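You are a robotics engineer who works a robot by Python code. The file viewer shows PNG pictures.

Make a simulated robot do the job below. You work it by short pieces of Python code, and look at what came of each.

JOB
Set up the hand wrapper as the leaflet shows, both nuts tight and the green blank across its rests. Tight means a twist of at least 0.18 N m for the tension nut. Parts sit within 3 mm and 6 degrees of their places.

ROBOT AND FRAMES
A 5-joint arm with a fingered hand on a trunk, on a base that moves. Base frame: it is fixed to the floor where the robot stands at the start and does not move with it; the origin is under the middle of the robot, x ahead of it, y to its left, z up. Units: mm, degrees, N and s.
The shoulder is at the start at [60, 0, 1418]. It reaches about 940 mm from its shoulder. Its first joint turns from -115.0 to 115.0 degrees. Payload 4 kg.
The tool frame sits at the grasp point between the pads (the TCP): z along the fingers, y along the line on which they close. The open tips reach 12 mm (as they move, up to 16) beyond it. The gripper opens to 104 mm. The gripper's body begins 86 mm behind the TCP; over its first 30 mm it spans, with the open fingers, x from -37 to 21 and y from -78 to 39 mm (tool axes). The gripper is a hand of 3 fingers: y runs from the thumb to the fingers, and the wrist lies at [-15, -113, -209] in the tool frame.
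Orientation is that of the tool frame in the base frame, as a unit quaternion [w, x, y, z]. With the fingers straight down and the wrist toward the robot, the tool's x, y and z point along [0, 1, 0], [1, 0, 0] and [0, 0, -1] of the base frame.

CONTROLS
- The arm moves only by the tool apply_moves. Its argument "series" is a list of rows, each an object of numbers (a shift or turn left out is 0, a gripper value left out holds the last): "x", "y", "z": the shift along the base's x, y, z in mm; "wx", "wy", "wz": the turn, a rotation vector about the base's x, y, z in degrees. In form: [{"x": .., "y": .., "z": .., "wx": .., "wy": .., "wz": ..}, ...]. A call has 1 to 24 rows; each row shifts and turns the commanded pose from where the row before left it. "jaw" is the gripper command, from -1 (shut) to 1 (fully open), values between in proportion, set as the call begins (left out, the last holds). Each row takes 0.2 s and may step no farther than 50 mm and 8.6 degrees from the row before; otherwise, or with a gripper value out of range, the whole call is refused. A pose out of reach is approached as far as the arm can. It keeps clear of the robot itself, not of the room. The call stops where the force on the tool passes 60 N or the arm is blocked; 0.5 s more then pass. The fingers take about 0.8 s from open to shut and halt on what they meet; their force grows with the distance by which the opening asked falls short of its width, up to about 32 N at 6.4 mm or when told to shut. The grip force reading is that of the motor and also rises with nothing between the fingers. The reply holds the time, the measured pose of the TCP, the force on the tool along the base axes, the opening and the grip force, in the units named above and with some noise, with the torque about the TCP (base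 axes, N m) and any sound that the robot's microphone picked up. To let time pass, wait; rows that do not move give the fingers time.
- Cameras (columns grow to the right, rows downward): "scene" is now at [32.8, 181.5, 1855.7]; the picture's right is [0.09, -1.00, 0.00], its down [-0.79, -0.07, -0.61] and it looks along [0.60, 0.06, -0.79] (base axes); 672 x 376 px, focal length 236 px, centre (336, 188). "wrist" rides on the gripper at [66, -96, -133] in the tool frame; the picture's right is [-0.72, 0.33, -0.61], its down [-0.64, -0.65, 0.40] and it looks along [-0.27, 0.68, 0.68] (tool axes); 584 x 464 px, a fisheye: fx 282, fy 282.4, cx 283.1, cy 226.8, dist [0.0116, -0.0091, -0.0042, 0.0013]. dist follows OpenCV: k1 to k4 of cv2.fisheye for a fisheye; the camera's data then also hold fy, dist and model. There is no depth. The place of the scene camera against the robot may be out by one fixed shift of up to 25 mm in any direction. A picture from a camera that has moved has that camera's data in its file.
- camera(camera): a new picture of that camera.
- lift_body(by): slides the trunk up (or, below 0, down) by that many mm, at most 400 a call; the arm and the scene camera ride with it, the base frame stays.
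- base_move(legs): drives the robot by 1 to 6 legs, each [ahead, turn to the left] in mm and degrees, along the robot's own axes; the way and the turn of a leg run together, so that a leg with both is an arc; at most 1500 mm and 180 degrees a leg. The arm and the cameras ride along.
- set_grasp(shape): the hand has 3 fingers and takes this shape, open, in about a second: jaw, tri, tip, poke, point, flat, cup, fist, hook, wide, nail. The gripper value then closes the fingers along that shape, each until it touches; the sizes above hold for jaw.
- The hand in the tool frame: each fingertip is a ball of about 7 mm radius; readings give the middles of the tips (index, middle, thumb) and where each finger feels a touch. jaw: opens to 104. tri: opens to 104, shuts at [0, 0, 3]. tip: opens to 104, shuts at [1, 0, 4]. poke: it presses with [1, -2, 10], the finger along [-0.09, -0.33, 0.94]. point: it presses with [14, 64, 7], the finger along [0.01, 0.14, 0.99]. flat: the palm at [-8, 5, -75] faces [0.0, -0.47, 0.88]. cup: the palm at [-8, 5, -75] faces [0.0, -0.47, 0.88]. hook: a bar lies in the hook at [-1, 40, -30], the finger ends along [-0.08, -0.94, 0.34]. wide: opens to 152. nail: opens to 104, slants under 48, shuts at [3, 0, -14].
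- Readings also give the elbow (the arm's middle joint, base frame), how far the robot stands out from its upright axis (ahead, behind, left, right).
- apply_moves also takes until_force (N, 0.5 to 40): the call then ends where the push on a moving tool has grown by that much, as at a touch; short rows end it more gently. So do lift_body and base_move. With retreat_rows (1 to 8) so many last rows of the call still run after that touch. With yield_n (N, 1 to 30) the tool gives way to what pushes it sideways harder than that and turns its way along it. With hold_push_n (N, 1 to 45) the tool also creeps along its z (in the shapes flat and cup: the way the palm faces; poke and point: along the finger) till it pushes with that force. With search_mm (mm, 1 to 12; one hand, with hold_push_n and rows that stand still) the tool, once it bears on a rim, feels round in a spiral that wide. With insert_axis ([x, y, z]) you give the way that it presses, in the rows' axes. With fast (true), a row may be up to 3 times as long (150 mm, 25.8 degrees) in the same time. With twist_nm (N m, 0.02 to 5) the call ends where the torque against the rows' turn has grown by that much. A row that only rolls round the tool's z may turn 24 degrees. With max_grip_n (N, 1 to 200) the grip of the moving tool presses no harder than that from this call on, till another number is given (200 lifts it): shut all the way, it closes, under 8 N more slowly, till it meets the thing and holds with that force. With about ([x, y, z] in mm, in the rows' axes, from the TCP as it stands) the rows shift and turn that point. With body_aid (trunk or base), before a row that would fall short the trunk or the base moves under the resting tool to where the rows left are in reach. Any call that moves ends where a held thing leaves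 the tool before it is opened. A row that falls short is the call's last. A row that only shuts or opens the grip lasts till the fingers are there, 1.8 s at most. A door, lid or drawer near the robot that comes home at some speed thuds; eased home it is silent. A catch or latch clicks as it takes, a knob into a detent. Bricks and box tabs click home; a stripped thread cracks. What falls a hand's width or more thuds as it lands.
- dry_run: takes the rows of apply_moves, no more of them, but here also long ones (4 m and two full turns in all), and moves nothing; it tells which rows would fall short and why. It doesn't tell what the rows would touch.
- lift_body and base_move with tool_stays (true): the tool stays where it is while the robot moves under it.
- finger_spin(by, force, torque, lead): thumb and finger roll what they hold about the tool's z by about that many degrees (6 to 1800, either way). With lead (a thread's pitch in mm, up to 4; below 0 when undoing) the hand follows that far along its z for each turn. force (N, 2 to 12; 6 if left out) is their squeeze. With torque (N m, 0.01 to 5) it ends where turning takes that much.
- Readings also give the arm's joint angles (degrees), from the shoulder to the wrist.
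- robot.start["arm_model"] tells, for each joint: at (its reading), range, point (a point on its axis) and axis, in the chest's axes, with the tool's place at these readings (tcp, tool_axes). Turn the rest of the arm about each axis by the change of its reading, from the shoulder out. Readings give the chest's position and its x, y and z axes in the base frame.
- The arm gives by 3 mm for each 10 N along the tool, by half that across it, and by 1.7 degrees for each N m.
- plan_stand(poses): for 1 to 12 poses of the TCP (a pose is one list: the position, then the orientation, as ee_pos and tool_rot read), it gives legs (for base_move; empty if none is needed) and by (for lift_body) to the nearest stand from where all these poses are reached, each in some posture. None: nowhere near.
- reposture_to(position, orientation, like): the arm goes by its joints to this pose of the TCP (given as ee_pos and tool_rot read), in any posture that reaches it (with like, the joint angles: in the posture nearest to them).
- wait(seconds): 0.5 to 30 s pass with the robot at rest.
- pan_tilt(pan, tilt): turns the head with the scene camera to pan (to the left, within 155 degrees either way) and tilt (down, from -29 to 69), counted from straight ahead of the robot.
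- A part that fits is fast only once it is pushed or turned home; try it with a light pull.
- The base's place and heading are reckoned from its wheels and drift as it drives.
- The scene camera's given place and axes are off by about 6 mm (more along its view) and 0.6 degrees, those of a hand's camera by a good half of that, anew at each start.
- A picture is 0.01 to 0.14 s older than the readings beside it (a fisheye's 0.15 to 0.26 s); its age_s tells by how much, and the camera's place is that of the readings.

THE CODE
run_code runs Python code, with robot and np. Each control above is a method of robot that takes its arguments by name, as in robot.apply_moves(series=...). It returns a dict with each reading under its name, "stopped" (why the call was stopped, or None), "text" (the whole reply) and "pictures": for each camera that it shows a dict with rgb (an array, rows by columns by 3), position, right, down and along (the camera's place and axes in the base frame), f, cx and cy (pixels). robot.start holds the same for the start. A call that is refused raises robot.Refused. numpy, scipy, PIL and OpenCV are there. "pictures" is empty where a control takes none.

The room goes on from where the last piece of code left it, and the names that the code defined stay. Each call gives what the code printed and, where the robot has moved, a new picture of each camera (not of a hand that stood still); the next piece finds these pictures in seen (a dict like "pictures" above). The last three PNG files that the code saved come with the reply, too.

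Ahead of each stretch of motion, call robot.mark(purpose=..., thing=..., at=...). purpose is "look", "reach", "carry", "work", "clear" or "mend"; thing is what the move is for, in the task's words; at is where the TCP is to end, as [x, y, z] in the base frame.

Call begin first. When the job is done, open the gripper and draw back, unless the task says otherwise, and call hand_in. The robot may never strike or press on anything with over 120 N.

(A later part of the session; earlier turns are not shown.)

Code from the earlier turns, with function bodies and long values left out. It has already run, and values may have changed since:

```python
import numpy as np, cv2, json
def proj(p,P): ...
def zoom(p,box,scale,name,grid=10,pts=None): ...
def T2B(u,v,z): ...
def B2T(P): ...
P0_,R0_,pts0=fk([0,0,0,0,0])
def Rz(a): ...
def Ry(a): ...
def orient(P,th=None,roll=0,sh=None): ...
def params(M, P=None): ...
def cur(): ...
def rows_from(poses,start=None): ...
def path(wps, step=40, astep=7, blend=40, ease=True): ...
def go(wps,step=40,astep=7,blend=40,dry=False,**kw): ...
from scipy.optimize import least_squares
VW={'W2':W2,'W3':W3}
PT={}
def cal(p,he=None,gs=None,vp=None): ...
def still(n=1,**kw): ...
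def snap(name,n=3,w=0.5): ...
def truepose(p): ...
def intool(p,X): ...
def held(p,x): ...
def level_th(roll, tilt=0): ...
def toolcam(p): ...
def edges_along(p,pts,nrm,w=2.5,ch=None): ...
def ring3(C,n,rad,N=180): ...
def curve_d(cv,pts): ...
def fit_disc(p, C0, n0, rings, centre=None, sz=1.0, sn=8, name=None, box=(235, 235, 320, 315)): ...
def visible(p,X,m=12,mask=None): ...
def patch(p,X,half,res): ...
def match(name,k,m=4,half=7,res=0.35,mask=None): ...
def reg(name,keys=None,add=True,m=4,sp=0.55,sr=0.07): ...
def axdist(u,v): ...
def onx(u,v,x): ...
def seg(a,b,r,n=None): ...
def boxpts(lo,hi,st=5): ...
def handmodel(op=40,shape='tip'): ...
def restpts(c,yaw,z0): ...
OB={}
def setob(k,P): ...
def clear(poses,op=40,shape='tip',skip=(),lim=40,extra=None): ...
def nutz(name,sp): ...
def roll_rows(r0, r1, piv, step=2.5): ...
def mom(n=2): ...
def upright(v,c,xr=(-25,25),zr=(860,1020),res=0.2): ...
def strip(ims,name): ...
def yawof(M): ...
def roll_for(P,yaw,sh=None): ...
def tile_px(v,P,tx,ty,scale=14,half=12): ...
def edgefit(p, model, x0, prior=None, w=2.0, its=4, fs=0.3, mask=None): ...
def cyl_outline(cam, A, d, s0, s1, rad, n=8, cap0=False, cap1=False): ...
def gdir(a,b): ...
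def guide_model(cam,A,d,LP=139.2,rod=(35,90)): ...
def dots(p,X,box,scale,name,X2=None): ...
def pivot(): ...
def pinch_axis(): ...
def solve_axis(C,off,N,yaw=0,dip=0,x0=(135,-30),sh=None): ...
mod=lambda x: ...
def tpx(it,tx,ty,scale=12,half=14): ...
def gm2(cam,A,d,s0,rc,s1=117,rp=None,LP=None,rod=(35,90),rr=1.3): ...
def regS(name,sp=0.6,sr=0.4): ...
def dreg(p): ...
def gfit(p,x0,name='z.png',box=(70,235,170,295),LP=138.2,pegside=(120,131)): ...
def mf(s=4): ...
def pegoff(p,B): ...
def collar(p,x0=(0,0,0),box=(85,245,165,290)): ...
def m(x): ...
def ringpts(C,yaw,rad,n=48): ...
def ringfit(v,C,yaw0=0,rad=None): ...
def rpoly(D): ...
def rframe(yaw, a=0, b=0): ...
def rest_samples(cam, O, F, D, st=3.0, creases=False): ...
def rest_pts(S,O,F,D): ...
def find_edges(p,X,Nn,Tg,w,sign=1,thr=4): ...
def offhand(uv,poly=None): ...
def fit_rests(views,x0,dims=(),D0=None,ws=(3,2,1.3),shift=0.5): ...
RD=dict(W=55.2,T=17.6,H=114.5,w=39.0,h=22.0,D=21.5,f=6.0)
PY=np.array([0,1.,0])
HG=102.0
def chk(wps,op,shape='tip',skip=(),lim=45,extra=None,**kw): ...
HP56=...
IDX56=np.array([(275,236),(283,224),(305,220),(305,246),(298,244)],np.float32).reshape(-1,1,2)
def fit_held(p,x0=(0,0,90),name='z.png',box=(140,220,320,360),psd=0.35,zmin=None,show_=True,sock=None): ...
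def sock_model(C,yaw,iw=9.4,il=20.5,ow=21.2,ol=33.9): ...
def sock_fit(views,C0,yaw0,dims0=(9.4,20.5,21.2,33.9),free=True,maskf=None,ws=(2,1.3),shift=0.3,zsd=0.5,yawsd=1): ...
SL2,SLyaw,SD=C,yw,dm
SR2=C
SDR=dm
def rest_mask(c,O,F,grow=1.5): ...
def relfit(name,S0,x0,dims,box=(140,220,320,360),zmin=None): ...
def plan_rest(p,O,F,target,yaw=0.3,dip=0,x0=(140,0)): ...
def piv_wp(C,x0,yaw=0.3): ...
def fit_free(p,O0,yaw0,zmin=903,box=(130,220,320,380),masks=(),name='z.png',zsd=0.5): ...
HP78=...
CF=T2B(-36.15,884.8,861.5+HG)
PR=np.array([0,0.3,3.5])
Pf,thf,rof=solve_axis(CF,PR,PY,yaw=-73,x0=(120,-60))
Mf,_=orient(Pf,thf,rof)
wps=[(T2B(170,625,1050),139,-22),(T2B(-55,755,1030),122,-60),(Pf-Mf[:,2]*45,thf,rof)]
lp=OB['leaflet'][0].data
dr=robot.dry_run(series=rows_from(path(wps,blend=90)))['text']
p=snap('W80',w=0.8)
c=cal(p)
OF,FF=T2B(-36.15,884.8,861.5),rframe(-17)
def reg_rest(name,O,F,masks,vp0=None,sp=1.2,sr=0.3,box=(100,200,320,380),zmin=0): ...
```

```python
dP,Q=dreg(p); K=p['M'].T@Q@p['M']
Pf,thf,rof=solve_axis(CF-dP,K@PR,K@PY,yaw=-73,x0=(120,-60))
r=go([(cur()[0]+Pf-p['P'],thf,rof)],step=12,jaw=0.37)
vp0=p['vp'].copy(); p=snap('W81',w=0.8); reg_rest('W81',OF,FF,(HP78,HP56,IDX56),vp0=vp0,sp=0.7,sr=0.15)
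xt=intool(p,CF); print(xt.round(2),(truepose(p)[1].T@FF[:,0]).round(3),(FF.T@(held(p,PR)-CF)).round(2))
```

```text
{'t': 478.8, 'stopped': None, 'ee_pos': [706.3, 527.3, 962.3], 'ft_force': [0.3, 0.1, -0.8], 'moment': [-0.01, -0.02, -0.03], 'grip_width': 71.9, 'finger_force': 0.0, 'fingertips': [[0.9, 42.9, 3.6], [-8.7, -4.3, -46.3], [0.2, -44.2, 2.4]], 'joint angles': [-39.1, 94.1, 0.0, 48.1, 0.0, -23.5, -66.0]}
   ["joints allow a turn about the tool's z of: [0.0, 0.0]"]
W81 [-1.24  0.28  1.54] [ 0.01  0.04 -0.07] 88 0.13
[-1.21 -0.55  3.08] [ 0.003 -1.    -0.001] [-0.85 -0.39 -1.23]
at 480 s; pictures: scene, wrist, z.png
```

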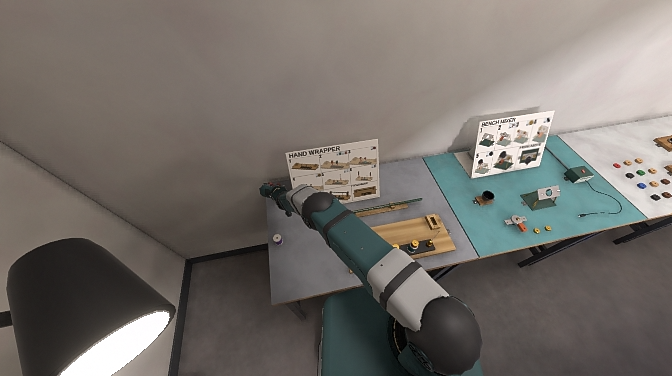

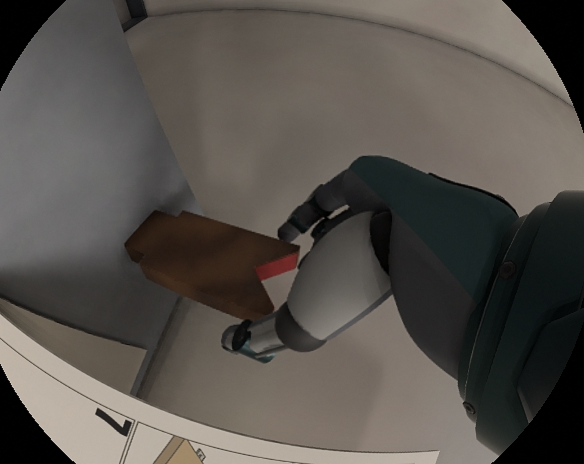

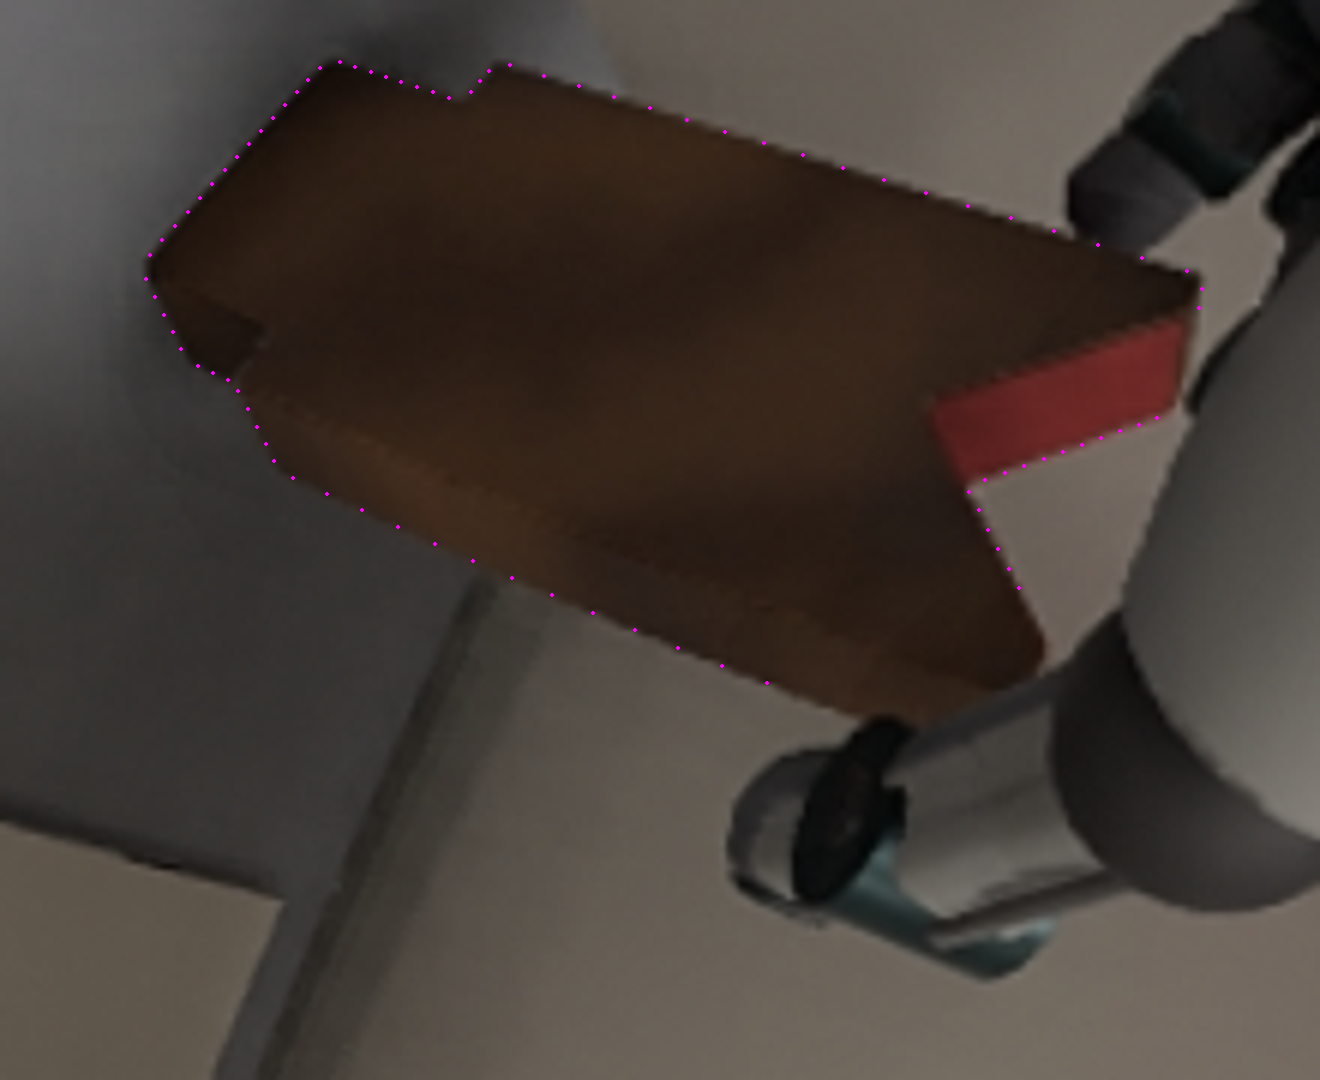

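```python
r=still(1,jaw=-1,max_grip_n=3)
vp0=p['vp'].copy(); p=snap('W82',w=0.6); reg_rest('W82',OF,FF,(HP56,IDX56),vp0=vp0,sp=0.7,sr=0.15)
pv=pivot(); q=FF.T@(held(p,pv)-OF); print(pv,q.round(2),(truepose(p)[1].T@FF[:,0]).round(3))
```

```text
{'t': 480.9, 'stopped': None, 'ee_pos': [706.1, 527.6, 962.4], 'ft_force': [-0.9, 0.3, 0.0], 'moment': [0.0, 0.03, 0.01], 'grip_width': 53.3, 'finger_force': 2.9, 'fingertips': [[0.1, 33.2, 3.8], [-8.7, -3.0, -49.3], [0.1, -34.8, 2.9]], 'joint angles': [-39.1, 94.0, 0.0, 48.1, 0.0, -23.6, -66.0]}
   ['mean force: [-0.04, 0.04, 0.0]', 'touch: [[-0.6, 27.3, 3.4], -, [0.5, -28.4, 3.3]]', "joints allow a turn about the tool's z of: [0.0, 0.0]"]
W82 [-1.97  0.52  1.43] [-0.    0.01 -0.03] 87 0.125
[ 0.1  -0.8   3.35] [ -0.52  -0.58 100.64] [ 0.004 -1.    -0.001]
at 481 s; pictures: scene, wrist, z.png
```

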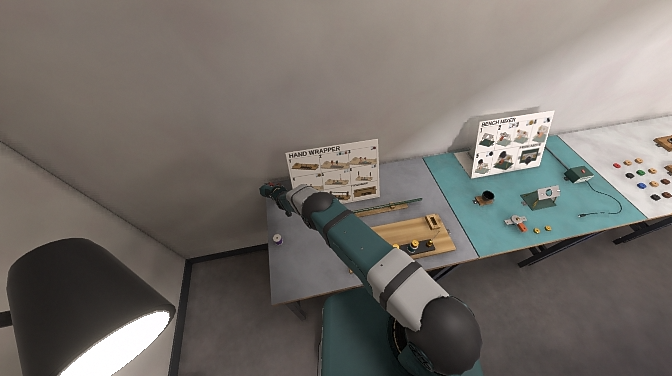

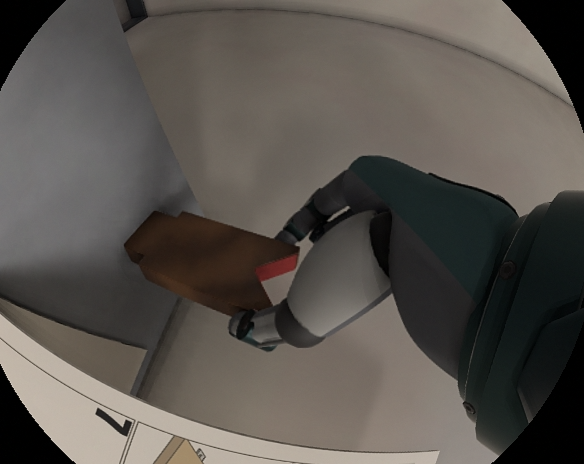

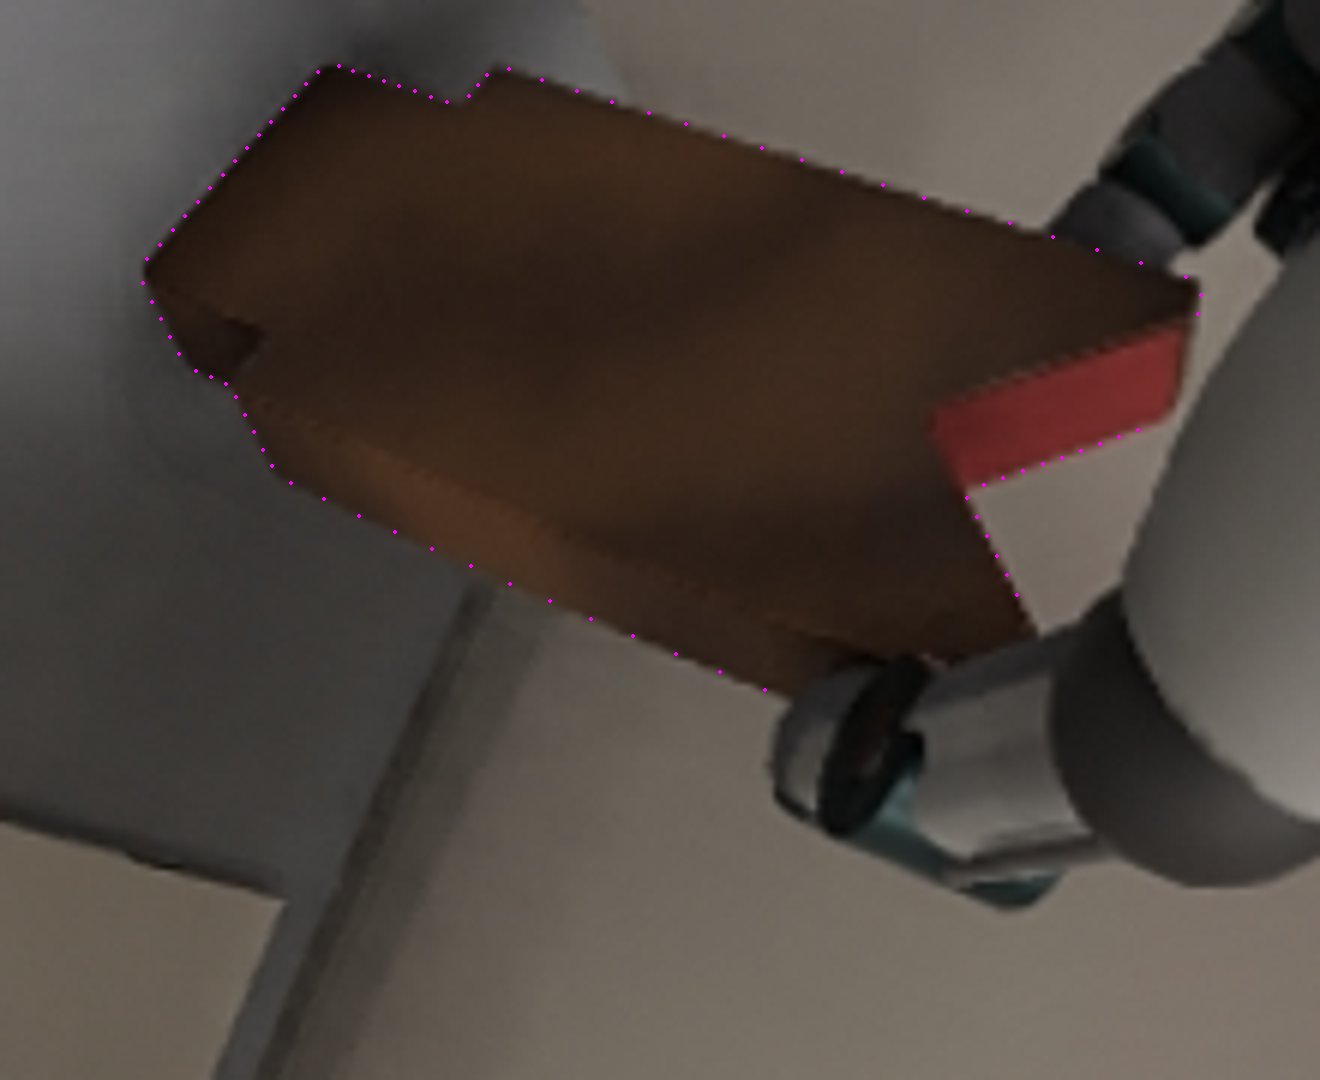

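```python
HG=100.6
PVr=intool(p,OF+[0,0,HG]); Nr=-(truepose(p)[1].T@FF[:,0]); print(PVr.round(2),Nr.round(3))
Pt,Mt=truepose(p); rp=restpts((-36.15,884.8),-17,861.5)[::7]; ex=np.c_[(np.array([T2B(*q[:3]) for q in rp])-Pt)@Mt,np.zeros(len(rp))]
lean=lambda ro:np.degrees(np.arccos(-(Ry(level_th(ro))@Rz(ro)@R0_)[2,2]))
print([(ro,round(lean(ro),1)) for ro in(-44,-46,-48,-54,-66)])
dPR=T2B(0,-0.5,0.8)
wR=solve_axis(SR2+[0,0,HG+9]-dPR,PVr,Nr,yaw=0.3,x0=(128,-54))
P0=cur()[0]; th0,ro0,_=params(cur()[1])
wps=[(P0+T2B(-2,-8,45),th0,ro0),(T2B(-25,745,1045),level_th(-61),-61),(T2B(270,725,1050),level_th(-46),-46),(T2B(540,665,1045),level_th(-46.5),-46.5),(wR[0]+T2B(-6,6,16),wR[1],wR[2]),wR]
ok=chk(wps,56,skip=('far',),extra=ex,lim=70,step=36,astep=5,blend=90); print(ok)
print(robot.dry_run(series=rows_from(path(wps,step=36,astep=5,blend=90))[:24])['text'])
```

```text
[-0.21 -1.32  3.84] [-0.004  1.     0.001]
[(-44, np.float64(30.2)), (-46, np.float64(31.9)), (-48, np.float64(33.8)), (-54, np.float64(39.6)), (-66, np.float64(53.5))]
26 q2 55.8 90.6 elbow 52.6 116.4 wrist -48.5 -24.6 {'leaflet': (29, 'thumb', 0), 'wall': (70, 'fingers', 0), 'blank': (48, 'held', 18), 'near': (68, 'held', 14), 'guide': (43, 'palm', 25), 'sockR': (9, 'held', 25)}
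True
every row is in reach
fingertips at the last pose, as now bent (base frame): [[875.0, -150.0, 1029.0], [829.0, -150.0, 1080.0], [820.0, -191.0, 1030.0]]
at 481 s; pictures: scene, wrist
```

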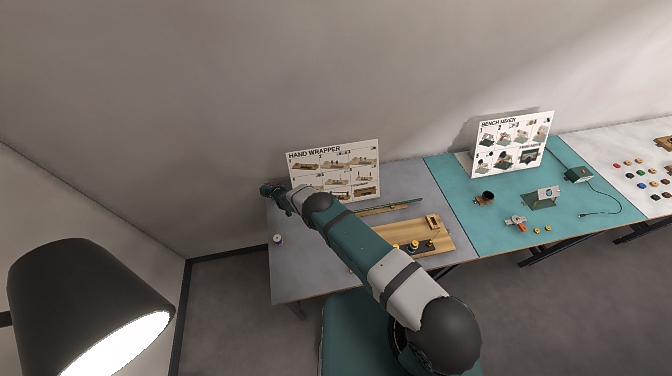

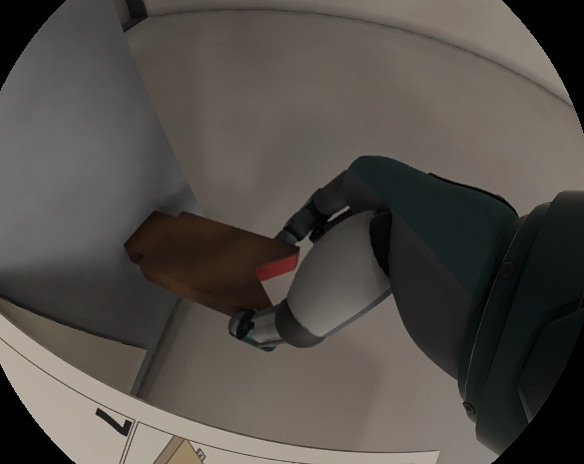

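```python
robot.mark(purpose='carry',thing='rest',at=(wR[0]+[0,0,-31]).round(1).tolist())
if chk(wps,56,skip=('far',),extra=ex,lim=70,step=40,astep=5.5,blend=90):
    r=go(wps,step=40,astep=5.5,blend=90)
    p=snap('W83',w=3); p['vp']=VW['W69']['vp'].copy()
    c=cal(p); zoom(c,(60,170,330,360),5,'z.png',pts=[PT[k] for k in('sRoFL','sRoBL','rackFR')])
```

```text
23 q2 55.8 90.1 elbow 53.3 116.4 wrist -48.5 -24.7 {'leaflet': (29, 'thumb', 0), 'blank': (48, 'held', 16), 'near': (67, 'held', 12), 'sockR': (9, 'held', 22), 'guide': (43, 'palm', 22)}
{'t': 486.4, 'stopped': None, 'ee_pos': [845.0, -211.9, 1012.1], 'ft_force': [0.6, 0.4, -0.7], 'moment': [-0.01, -0.01, 0.03], 'grip_width': 52.1, 'finger_force': 2.9, 'fingertips': [[0.1, 33.2, 3.8], [-9.8, -2.7, -52.7], [0.1, -34.8, 2.9]], 'joint angles': [27.4, 63.8, 0.0, 112.4, 0.0, -48.1, -53.8]}
   ['touch: [[-0.1, 27.7, 4.0], -, [-0.5, -28.2, 3.1]]', "joints allow a turn about the tool's z of: [0.0, 0.0]"]
at 489 s; pictures: scene, wrist, z.png
```

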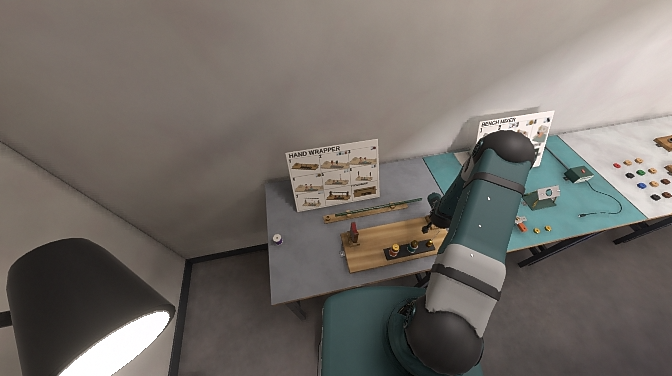

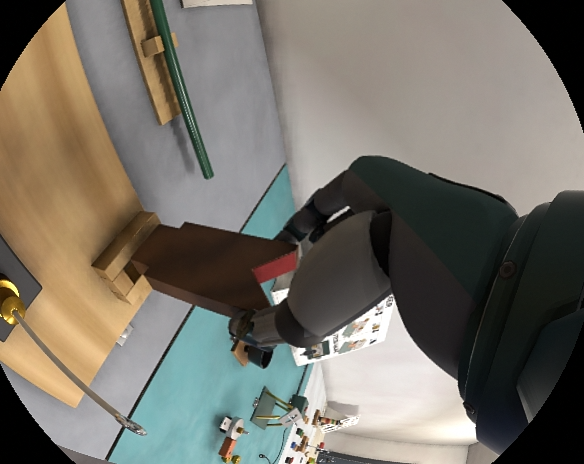

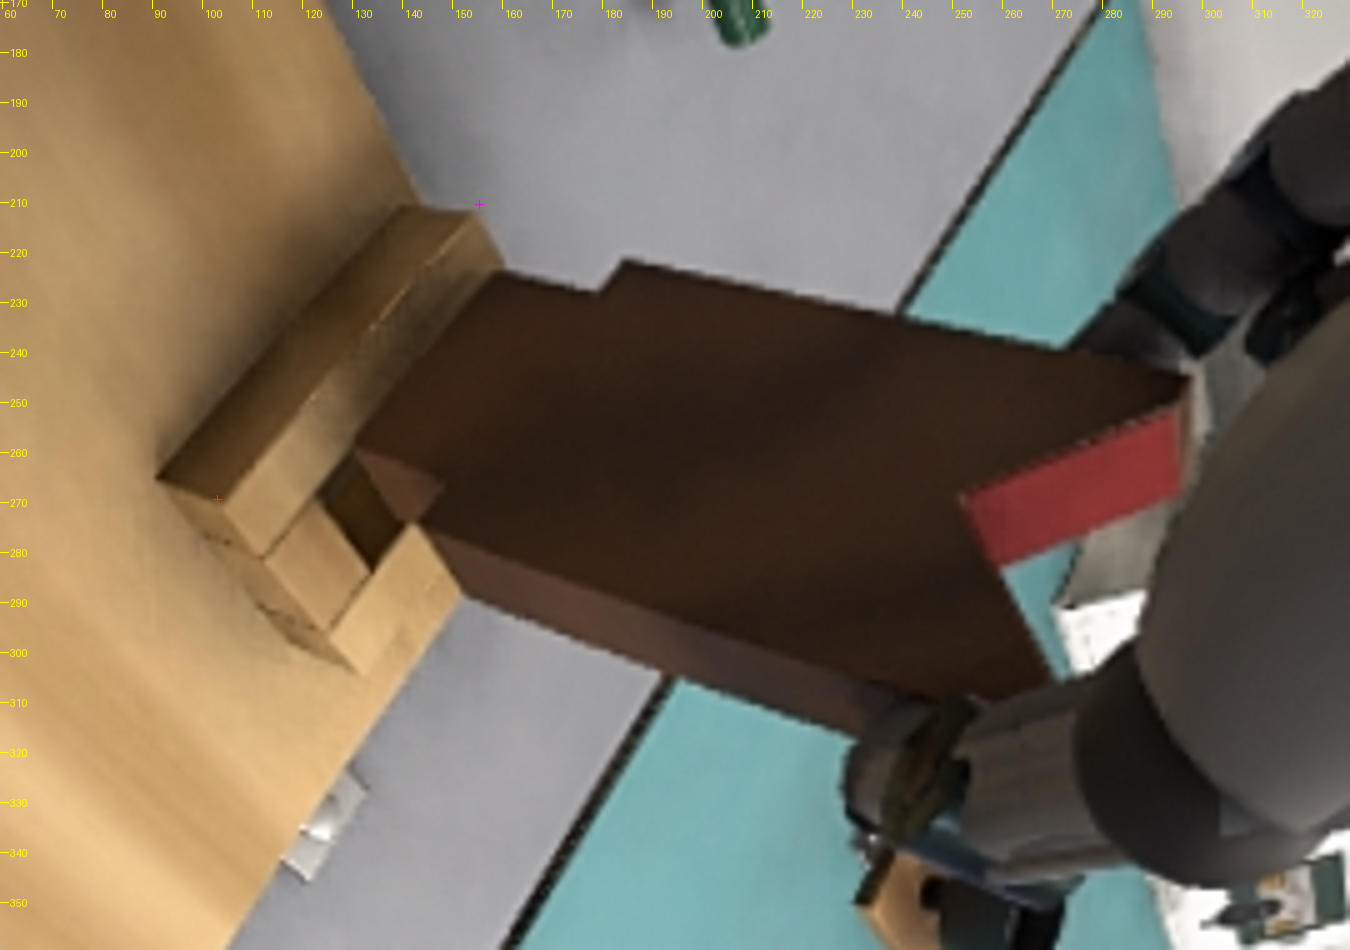

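```python
def sock_model2(C,yaw,dims):
    X,Nn,Tg=sock_model(C,yaw,*dims); return X,Nn,Tg
def reg_sock(name,C,dims,maskf,vp0,sp=1.0,sr=0.2,feats=('rackFR',)):
    p=VW[name]; vp0=np.array(vp0); vp=vp0.copy(); X,Nn,Tg=sock_model(C,89.7,*dims); obs={}
    for k in feats:
        uv=match(name,k)
        if uv is not None: obs[k]=uv
    for w in (2.5,1.8,1.3):
        c=cal(p,vp=vp); E,n,wt=find_edges(c,X,Nn,Tg,w,sign=0,thr=4); wt*=offhand(E,HP56)*maskf(c,E)
        f=lambda y:np.r_[((proj(cal(p,vp=y),X)-E)*n).sum(1)*wt/0.4,(y[:3]-vp0[:3])/sp,(y[3:]-vp0[3:])/sr,np.ravel([(proj(cal(p,vp=y),PT[k])-uv)/0.5 for k,uv in obs.items()])]
        so=least_squares(f,vp,loss='cauchy',f_scale=1.5); vp=so.x
    p['vp']=vp; print(name,B2T(vp[:3]).round(2),B2T(vp[3:]).round(2),int((wt>0).sum()),(np.median(np.abs(so.fun[:len(wt)][wt>0]))*0.4).round(2),list(obs)); return X[wt>0]
def relfitR(name,x0,vp0,zmin=None,dims=None,**kw):
    p=VW[name]; p['vp']=np.array(vp0); x,O,F=fit_held(p,x0,show_=False,zmin=zmin,psd=0.8)
    Xs=reg_sock(name,SR2,SDR if dims is None else dims,rest_mask(cal(p),O,F),vp0,**kw)
    x,O,F=fit_held(p,x[:3],zmin=zmin,psd=0.8,box=(80,200,310,330),sock=Xs); print('tenon-socket',B2T(O-SR2).round(2)); return x,O,F
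for dims in (SD,SDR): x,O,F=relfitR('W83',(2,0,89.7),VW['W69']['vp'],dims=dims)
```

```text
tilt long/thin, yaw [ 5.27 -0.35 90.06] dA [ 0.25  0.08 -0.29] n 88 med 0.17 tenon end [645.99 576.83 910.75] up [ 0.092 -0.006  0.996] pivot [ 655.2  576.2 1010.9]
W83 [ 0.79  0.44 -0.47] [ 0.25 -0.07  0.15] 42 0.14 ['rackFR']
tilt long/thin, yaw [ 5.41 -0.39 90.13] dA [ 0.23  0.09 -0.3 ] n 88 med 0.18 tenon end [645.92 578.38 909.54] up [ 0.094 -0.007  0.996] pivot [ 655.4  577.7 1009.7]
tenon-socket [-8.97  4.9   9.4 ]
tilt long/thin, yaw [ 5.27 -0.35 90.06] dA [ 0.25  0.08 -0.29] n 88 med 0.17 tenon end [645.99 576.83 910.75] up [ 0.092 -0.006  0.996] pivot [ 655.2  576.2 1010.9]
W83 [-0.62 -0.24  0.72] [ 0.25 -0.16  0.13] 42 0.19 ['rackFR']
tilt long/thin, yaw [ 5.32 -0.39 90.1 ] dA [ 0.24  0.09 -0.3 ] n 88 med 0.18 tenon end [644.82 577.68 910.94] up [ 0.093 -0.007  0.996] pivot [ 654.1  577.  1011.1]
tenon-socket [-10.07   4.19  10.8 ]
at 489 s; pictures: z.png
```

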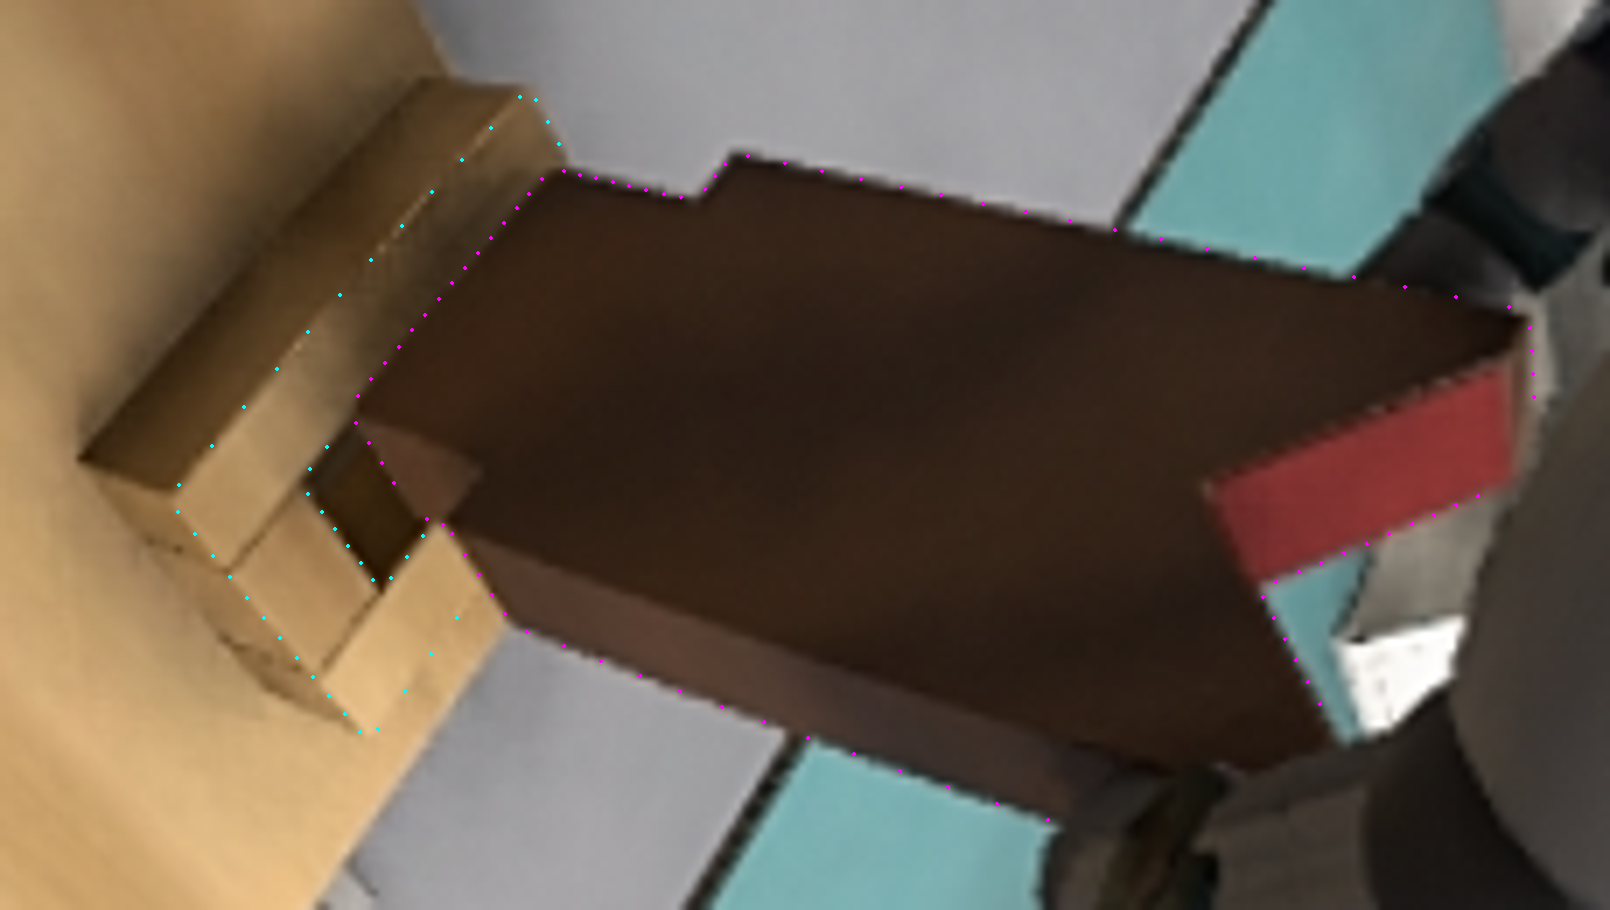

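```python
SDm=(SD+SDR)/2
x,O,F=relfitR('W83',(5,0,89.7),VW['W69']['vp'],dims=SDm)
w=plan_rest(p,O,F,SR2+[0,0,3.5],x0=(128,-54))
r=go([w],step=4,astep=1.2,until_force=2)
vp0=p['vp'].copy(); p=snap('W84',w=2.5)
x,O,F=relfitR('W84',(4,0,89.7),vp0,dims=SDm,sp=0.7,sr=0.12); print(mf(1.5))
```

```text
tilt long/thin, yaw [ 5.27 -0.36 90.05] dA [ 0.25  0.08 -0.3 ] n 88 med 0.17 tenon end [645.99 576.85 910.75] up [ 0.092 -0.006  0.996] pivot [ 655.2  576.2 1010.9]
W83 [ 0.06 -0.04  0.24] [ 0.26 -0.11  0.16] 42 0.16 ['rackFR']
tilt long/thin, yaw [ 5.37 -0.41 90.14] dA [ 0.23  0.09 -0.3 ] n 88 med 0.18 tenon end [645.29 577.99 910.35] up [ 0.094 -0.007  0.996] pivot [ 654.7  577.3 1010.5]
tenon-socket [-9.61  4.5  10.21]
move [ 8.57 -3.81 -6.65] th,roll 128.12 -54.7 up then [ 0.084 -0.     0.997]
{'t': 490.7, 'stopped': None, 'ee_pos': [845.9, -221.4, 1005.6], 'ft_force': [0.6, 0.2, -1.4], 'moment': [-0.01, 0.0, 0.02], 'grip_width': 52.1, 'finger_force': 2.8, 'fingertips': [[0.1, 33.2, 3.8], [-9.8, -2.7, -52.7], [0.1, -34.8, 2.9]], 'joint angles': [28.4, 65.0, 0.0, 111.4, 0.0, -48.5, -54.9]}
   ['touch: [[-0.4, 28.4, 3.6], -, [0.1, -27.9, 2.2]]', "joints allow a turn about the tool's z of: [0.0, 0.0]"]
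tilt long/thin, yaw [ 4.94  0.09 89.74] dA [ 0.41  0.11 -0.35] n 87 med 0.13 tenon end [655.   572.62 903.61] up [0.086 0.001 0.996] pivot [ 663.7  572.7 1003.8]
W84 [ 0.31 -0.18  0.34] [ 0.26 -0.14  0.15] 49 0.11 ['rackFR']
tilt long/thin, yaw [ 7.15  1.2  88.16] dA [ 0.05 -0.3  -0.8 ] n 87 med 0.21 tenon end [651.04 570.45 903.76] up [0.125 0.017 0.992] pivot [ 663.6  572.1 1003.6]
tenon-socket [-3.85 -3.04  3.62]
(array([ 0.2 ,  0.17, -0.67]), ['touch: [[0.3, 28.9, 4.2], -, [-0.5, -28.2, 3.2]]'])
at 495 s; pictures: scene, wrist, z.png
```

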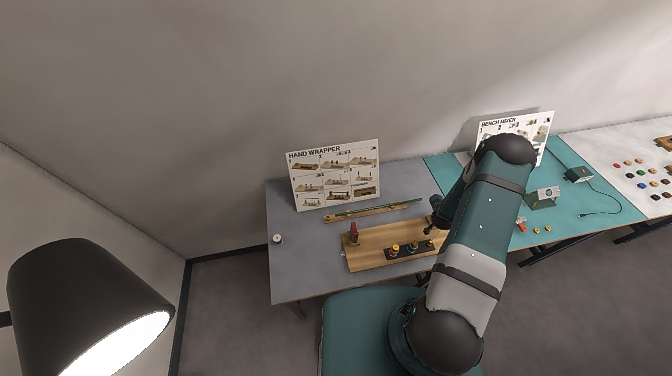

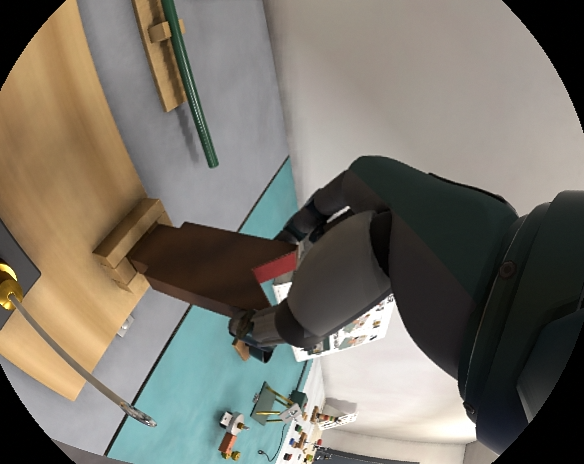

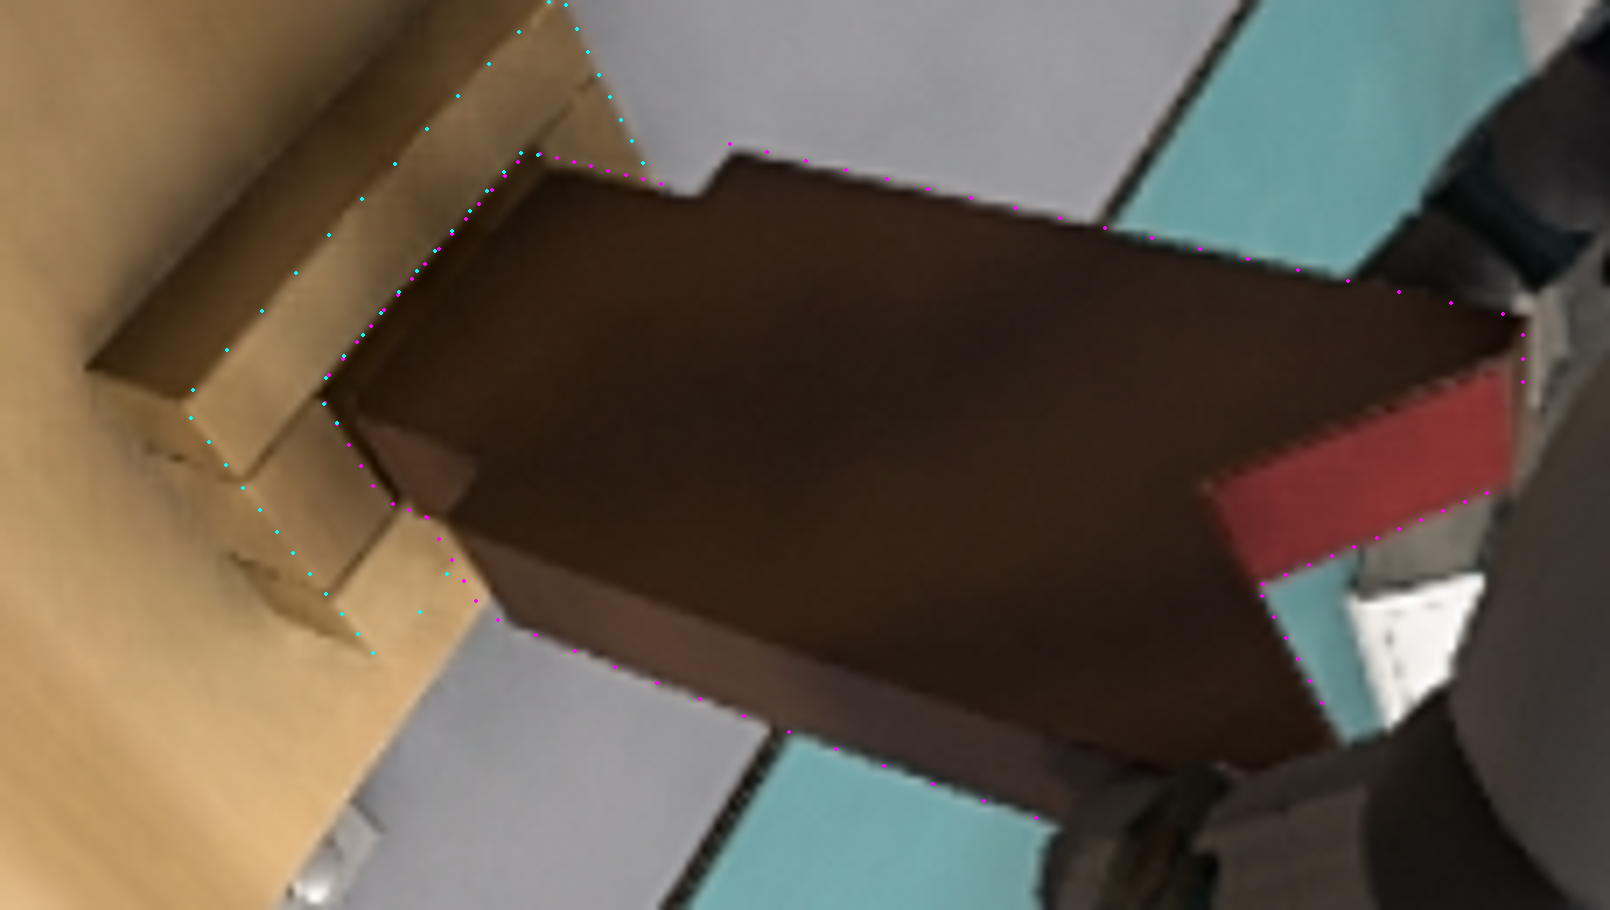

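```python
x,O,F=fit_held(p,(4.94,0.09,89.74),zmin=916,psd=0.8,box=(80,190,310,330),sock=sock_model(SR2,89.7,*SDm)[0]); print(B2T(O-SR2).round(2))
c=cal(p); S=rest_samples(c['position'],O,F,RD,st=2.5)
q=dict(c); q['rgb']=np.clip((np.asarray(p['rgb'],float)/200)**0.55*255,0,255)
dots(q,rest_pts(S,O,F,RD)[0],(90,195,190,300),11,'z.png',sock_model(SR2,89.7,*SDm)[0])
```

```text
tilt long/thin, yaw [ 4.98  0.15 89.47] dA [ 0.34  0.09 -0.4 ] n 63 med 0.11 tenon end [655.17 572.34 903.73] up [0.087 0.002 0.996] pivot [ 663.9  572.5 1004. ]
[ 0.28 -1.14  3.59]
at 495 s; pictures: z.png
```

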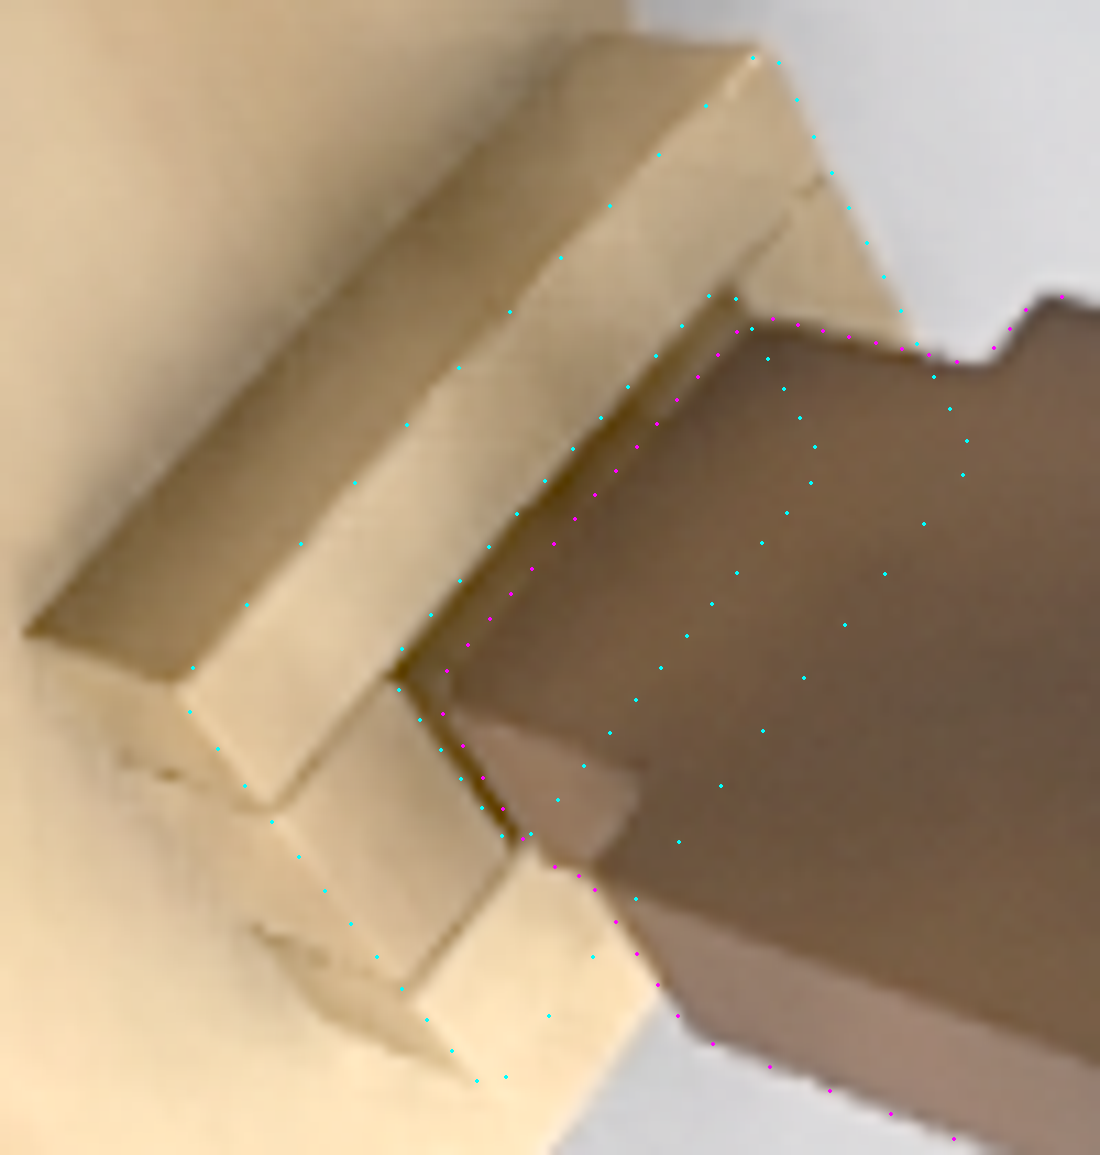

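```python
th0,ro0,_=params(cur()[1]); P0=cur()[0]
r=go([(P0+T2B(-0.5,1.1,-1.0),th0,ro0+0.1),(P0+T2B(-0.5,1.1,-7.5),th0,ro0+0.1)],step=1.2,blend=0.5,until_force=2)
vp0=p['vp'].copy(); p=snap('W85',w=1)
x,O,F=relfitR('W85',(5,0,89.7),vp0,dims=SDm,sp=0.7,sr=0.12,zmin=912); print(mf(1.5))
```

```text
{'t': 496.5, 'stopped': None, 'ee_pos': [846.1, -221.6, 998.2], 'ft_force': [-0.7, -0.3, 0.4], 'moment': [-0.01, -0.01, 0.02], 'grip_width': 52.1, 'finger_force': 3.4, 'fingertips': [[0.1, 33.2, 3.8], [-9.8, -2.7, -52.7], [0.1, -34.8, 2.9]], 'joint angles': [28.3, 66.2, 0.0, 110.5, 0.0, -48.8, -54.9]}
   ['touch: [[0.2, 27.7, 4.6], -, [-0.3, -28.1, 2.9]]', "joints allow a turn about the tool's z of: [0.0, 0.0]"]
tilt long/thin, yaw [ 5.33  0.09 89.38] dA [ 0.25  0.09 -0.41] n 60 med 0.14 tenon end [653.91 572.32 896.41] up [0.093 0.001 0.996] pivot [663.3 572.4 996.6]
W85 [0.74 0.5  0.59] [ 0.29 -0.17  0.16] 34 0.2 ['rackFR']
tilt long/thin, yaw [5.34e+00 6.00e-02 8.94e+01] dA [ 0.26  0.09 -0.4 ] n 61 med 0.14 tenon end [654.36 573.1  896.8 ] up [0.093 0.    0.996] pivot [663.7 573.1 997. ]
tenon-socket [-0.53 -0.39 -3.34]
(array([ 0.03, -0.18, -0.45]), ['touch: [[-0.5, 27.7, 4.7], -, [0.8, -28.3, 3.5]]'])
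at 499 s; pictures: scene, wrist, z.png
```

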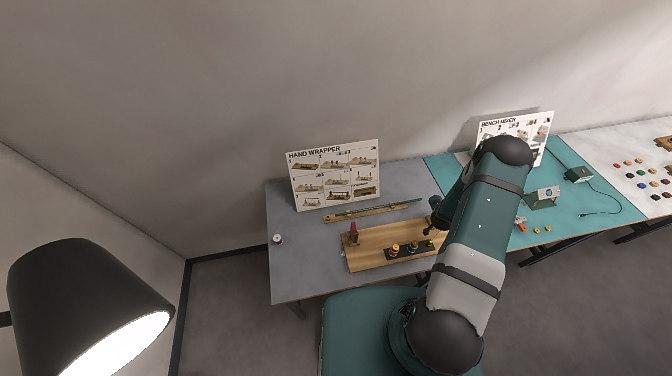

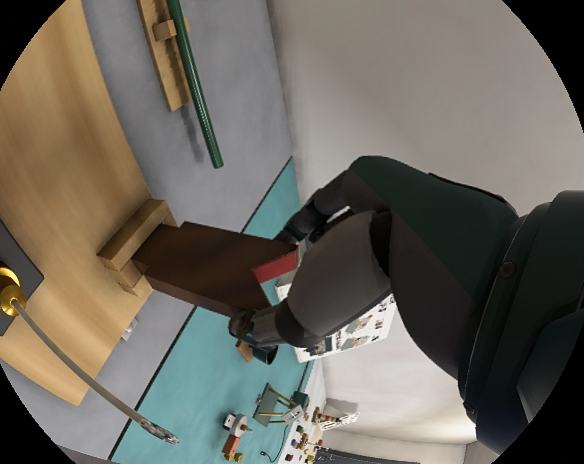

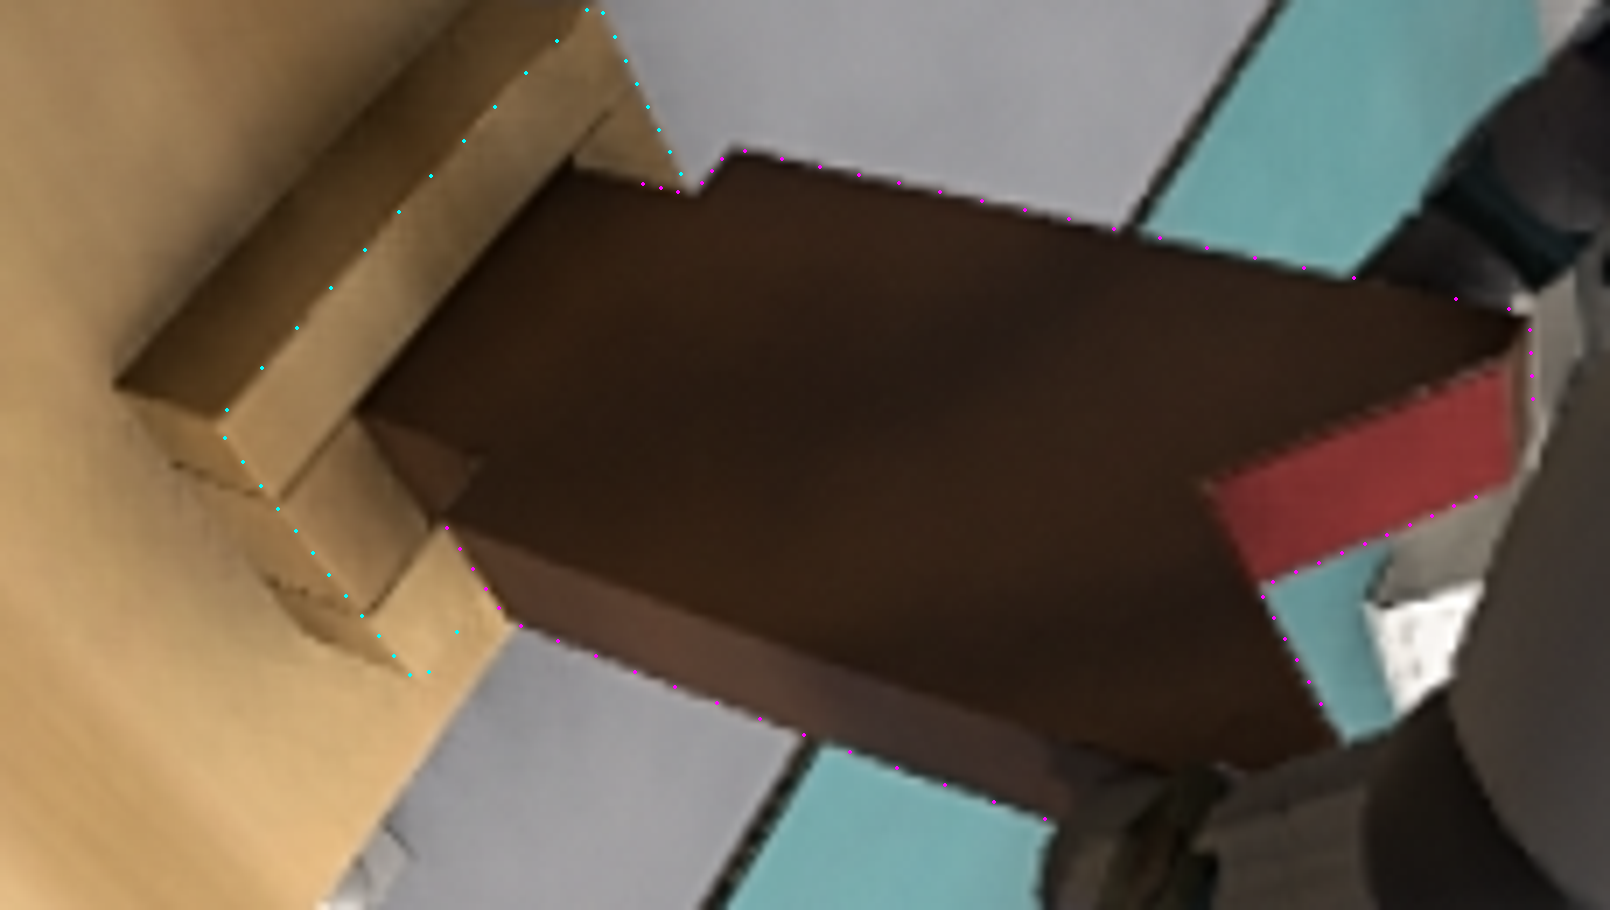

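```python
dP,Q=dreg(p); K=p['M'].T@Q@p['M']
w1=piv_wp(T2B(659.5,573.2,993.5),(128,-54)); w2=piv_wp(T2B(654.7,573.3,987.5),(128,-54)); w3=(w2[0]+[0,0,-13],w2[1],w2[2])
print([B2T(w[0]-cur()[0]).round(1) for w in(w1,w2,w3)],w2[1:],clear([(w3[0],orient(*w3)[0])],56,'tip',lim=60))
r=go([w1,w2,w3],step=2.5,astep=1,blend=3,until_force=2)
vp0=p['vp'].copy(); p=snap('W86',w=1)
x,O,F=relfitR('W86',(0.5,0,89.7),vp0,dims=SDm,sp=0.7,sr=0.12,zmin=906); print(mf(1))
```

```text
[array([-4.6,  0.4, -3.5]), array([-9.4,  0.5, -9.4]), array([ -9.4,   0.5, -22.4])] (np.float64(128.56674655427716), np.float64(-53.882882279610286)) {'guide': (32, 'wrist', 0)}
{'t': 501.8, 'stopped': "stopped in row 11: the force on the tool changed by as much as was asked; the commanded pose now lies on the row's line, as far along as the tool got", 'ee_pos': [840.0, -213.7, 981.5], 'ft_force': [1.0, 0.6, -0.4], 'moment': [-0.02, 0.02, 0.0], 'grip_width': 52.1, 'finger_force': 3.0, 'fingertips': [[0.1, 33.2, 3.8], [-9.8, -2.7, -52.7], [0.0, -34.3, 3.2]], 'joint angles': [27.6, 68.7, 0.0, 109.4, 0.0, -49.6, -53.8]}
   ['touch: [[-1.0, 27.6, 3.9], -, [-0.4, -27.4, 3.5]]', "joints allow a turn about the tool's z of: [0.0, 0.0]", "stopped in row 11: the force on the tool changed by as much as was asked; the commanded pose now lies on the row's line, as far along as the tool got"]
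tilt long/thin, yaw [ 0.41  0.2  89.53] dA [ 0.2  -0.06  0.64] n 45 med 0.13 tenon end [654.07 572.58 879.64] up [0.007 0.003 1.   ] pivot [654.8 572.9 980.2]
W86 [0.77 0.77 0.93] [ 0.32 -0.19  0.18] 22 0.24 ['rackFR']
tilt long/thin, yaw [ 0.41  0.17 89.56] dA [ 0.21 -0.06  0.63] n 45 med 0.09 tenon end [654.11 572.98 880.06] up [0.007 0.003 1.   ] pivot [654.8 573.3 980.7]
tenon-socket [ -0.78  -0.51 -20.08]
(array([ 0.07,  0.16, -0.06]), ['touch: [[-0.3, 27.9, 4.7], -, [0.0, -27.9, 3.4]]'])
at 504 s; pictures: scene, wrist, z.png
```

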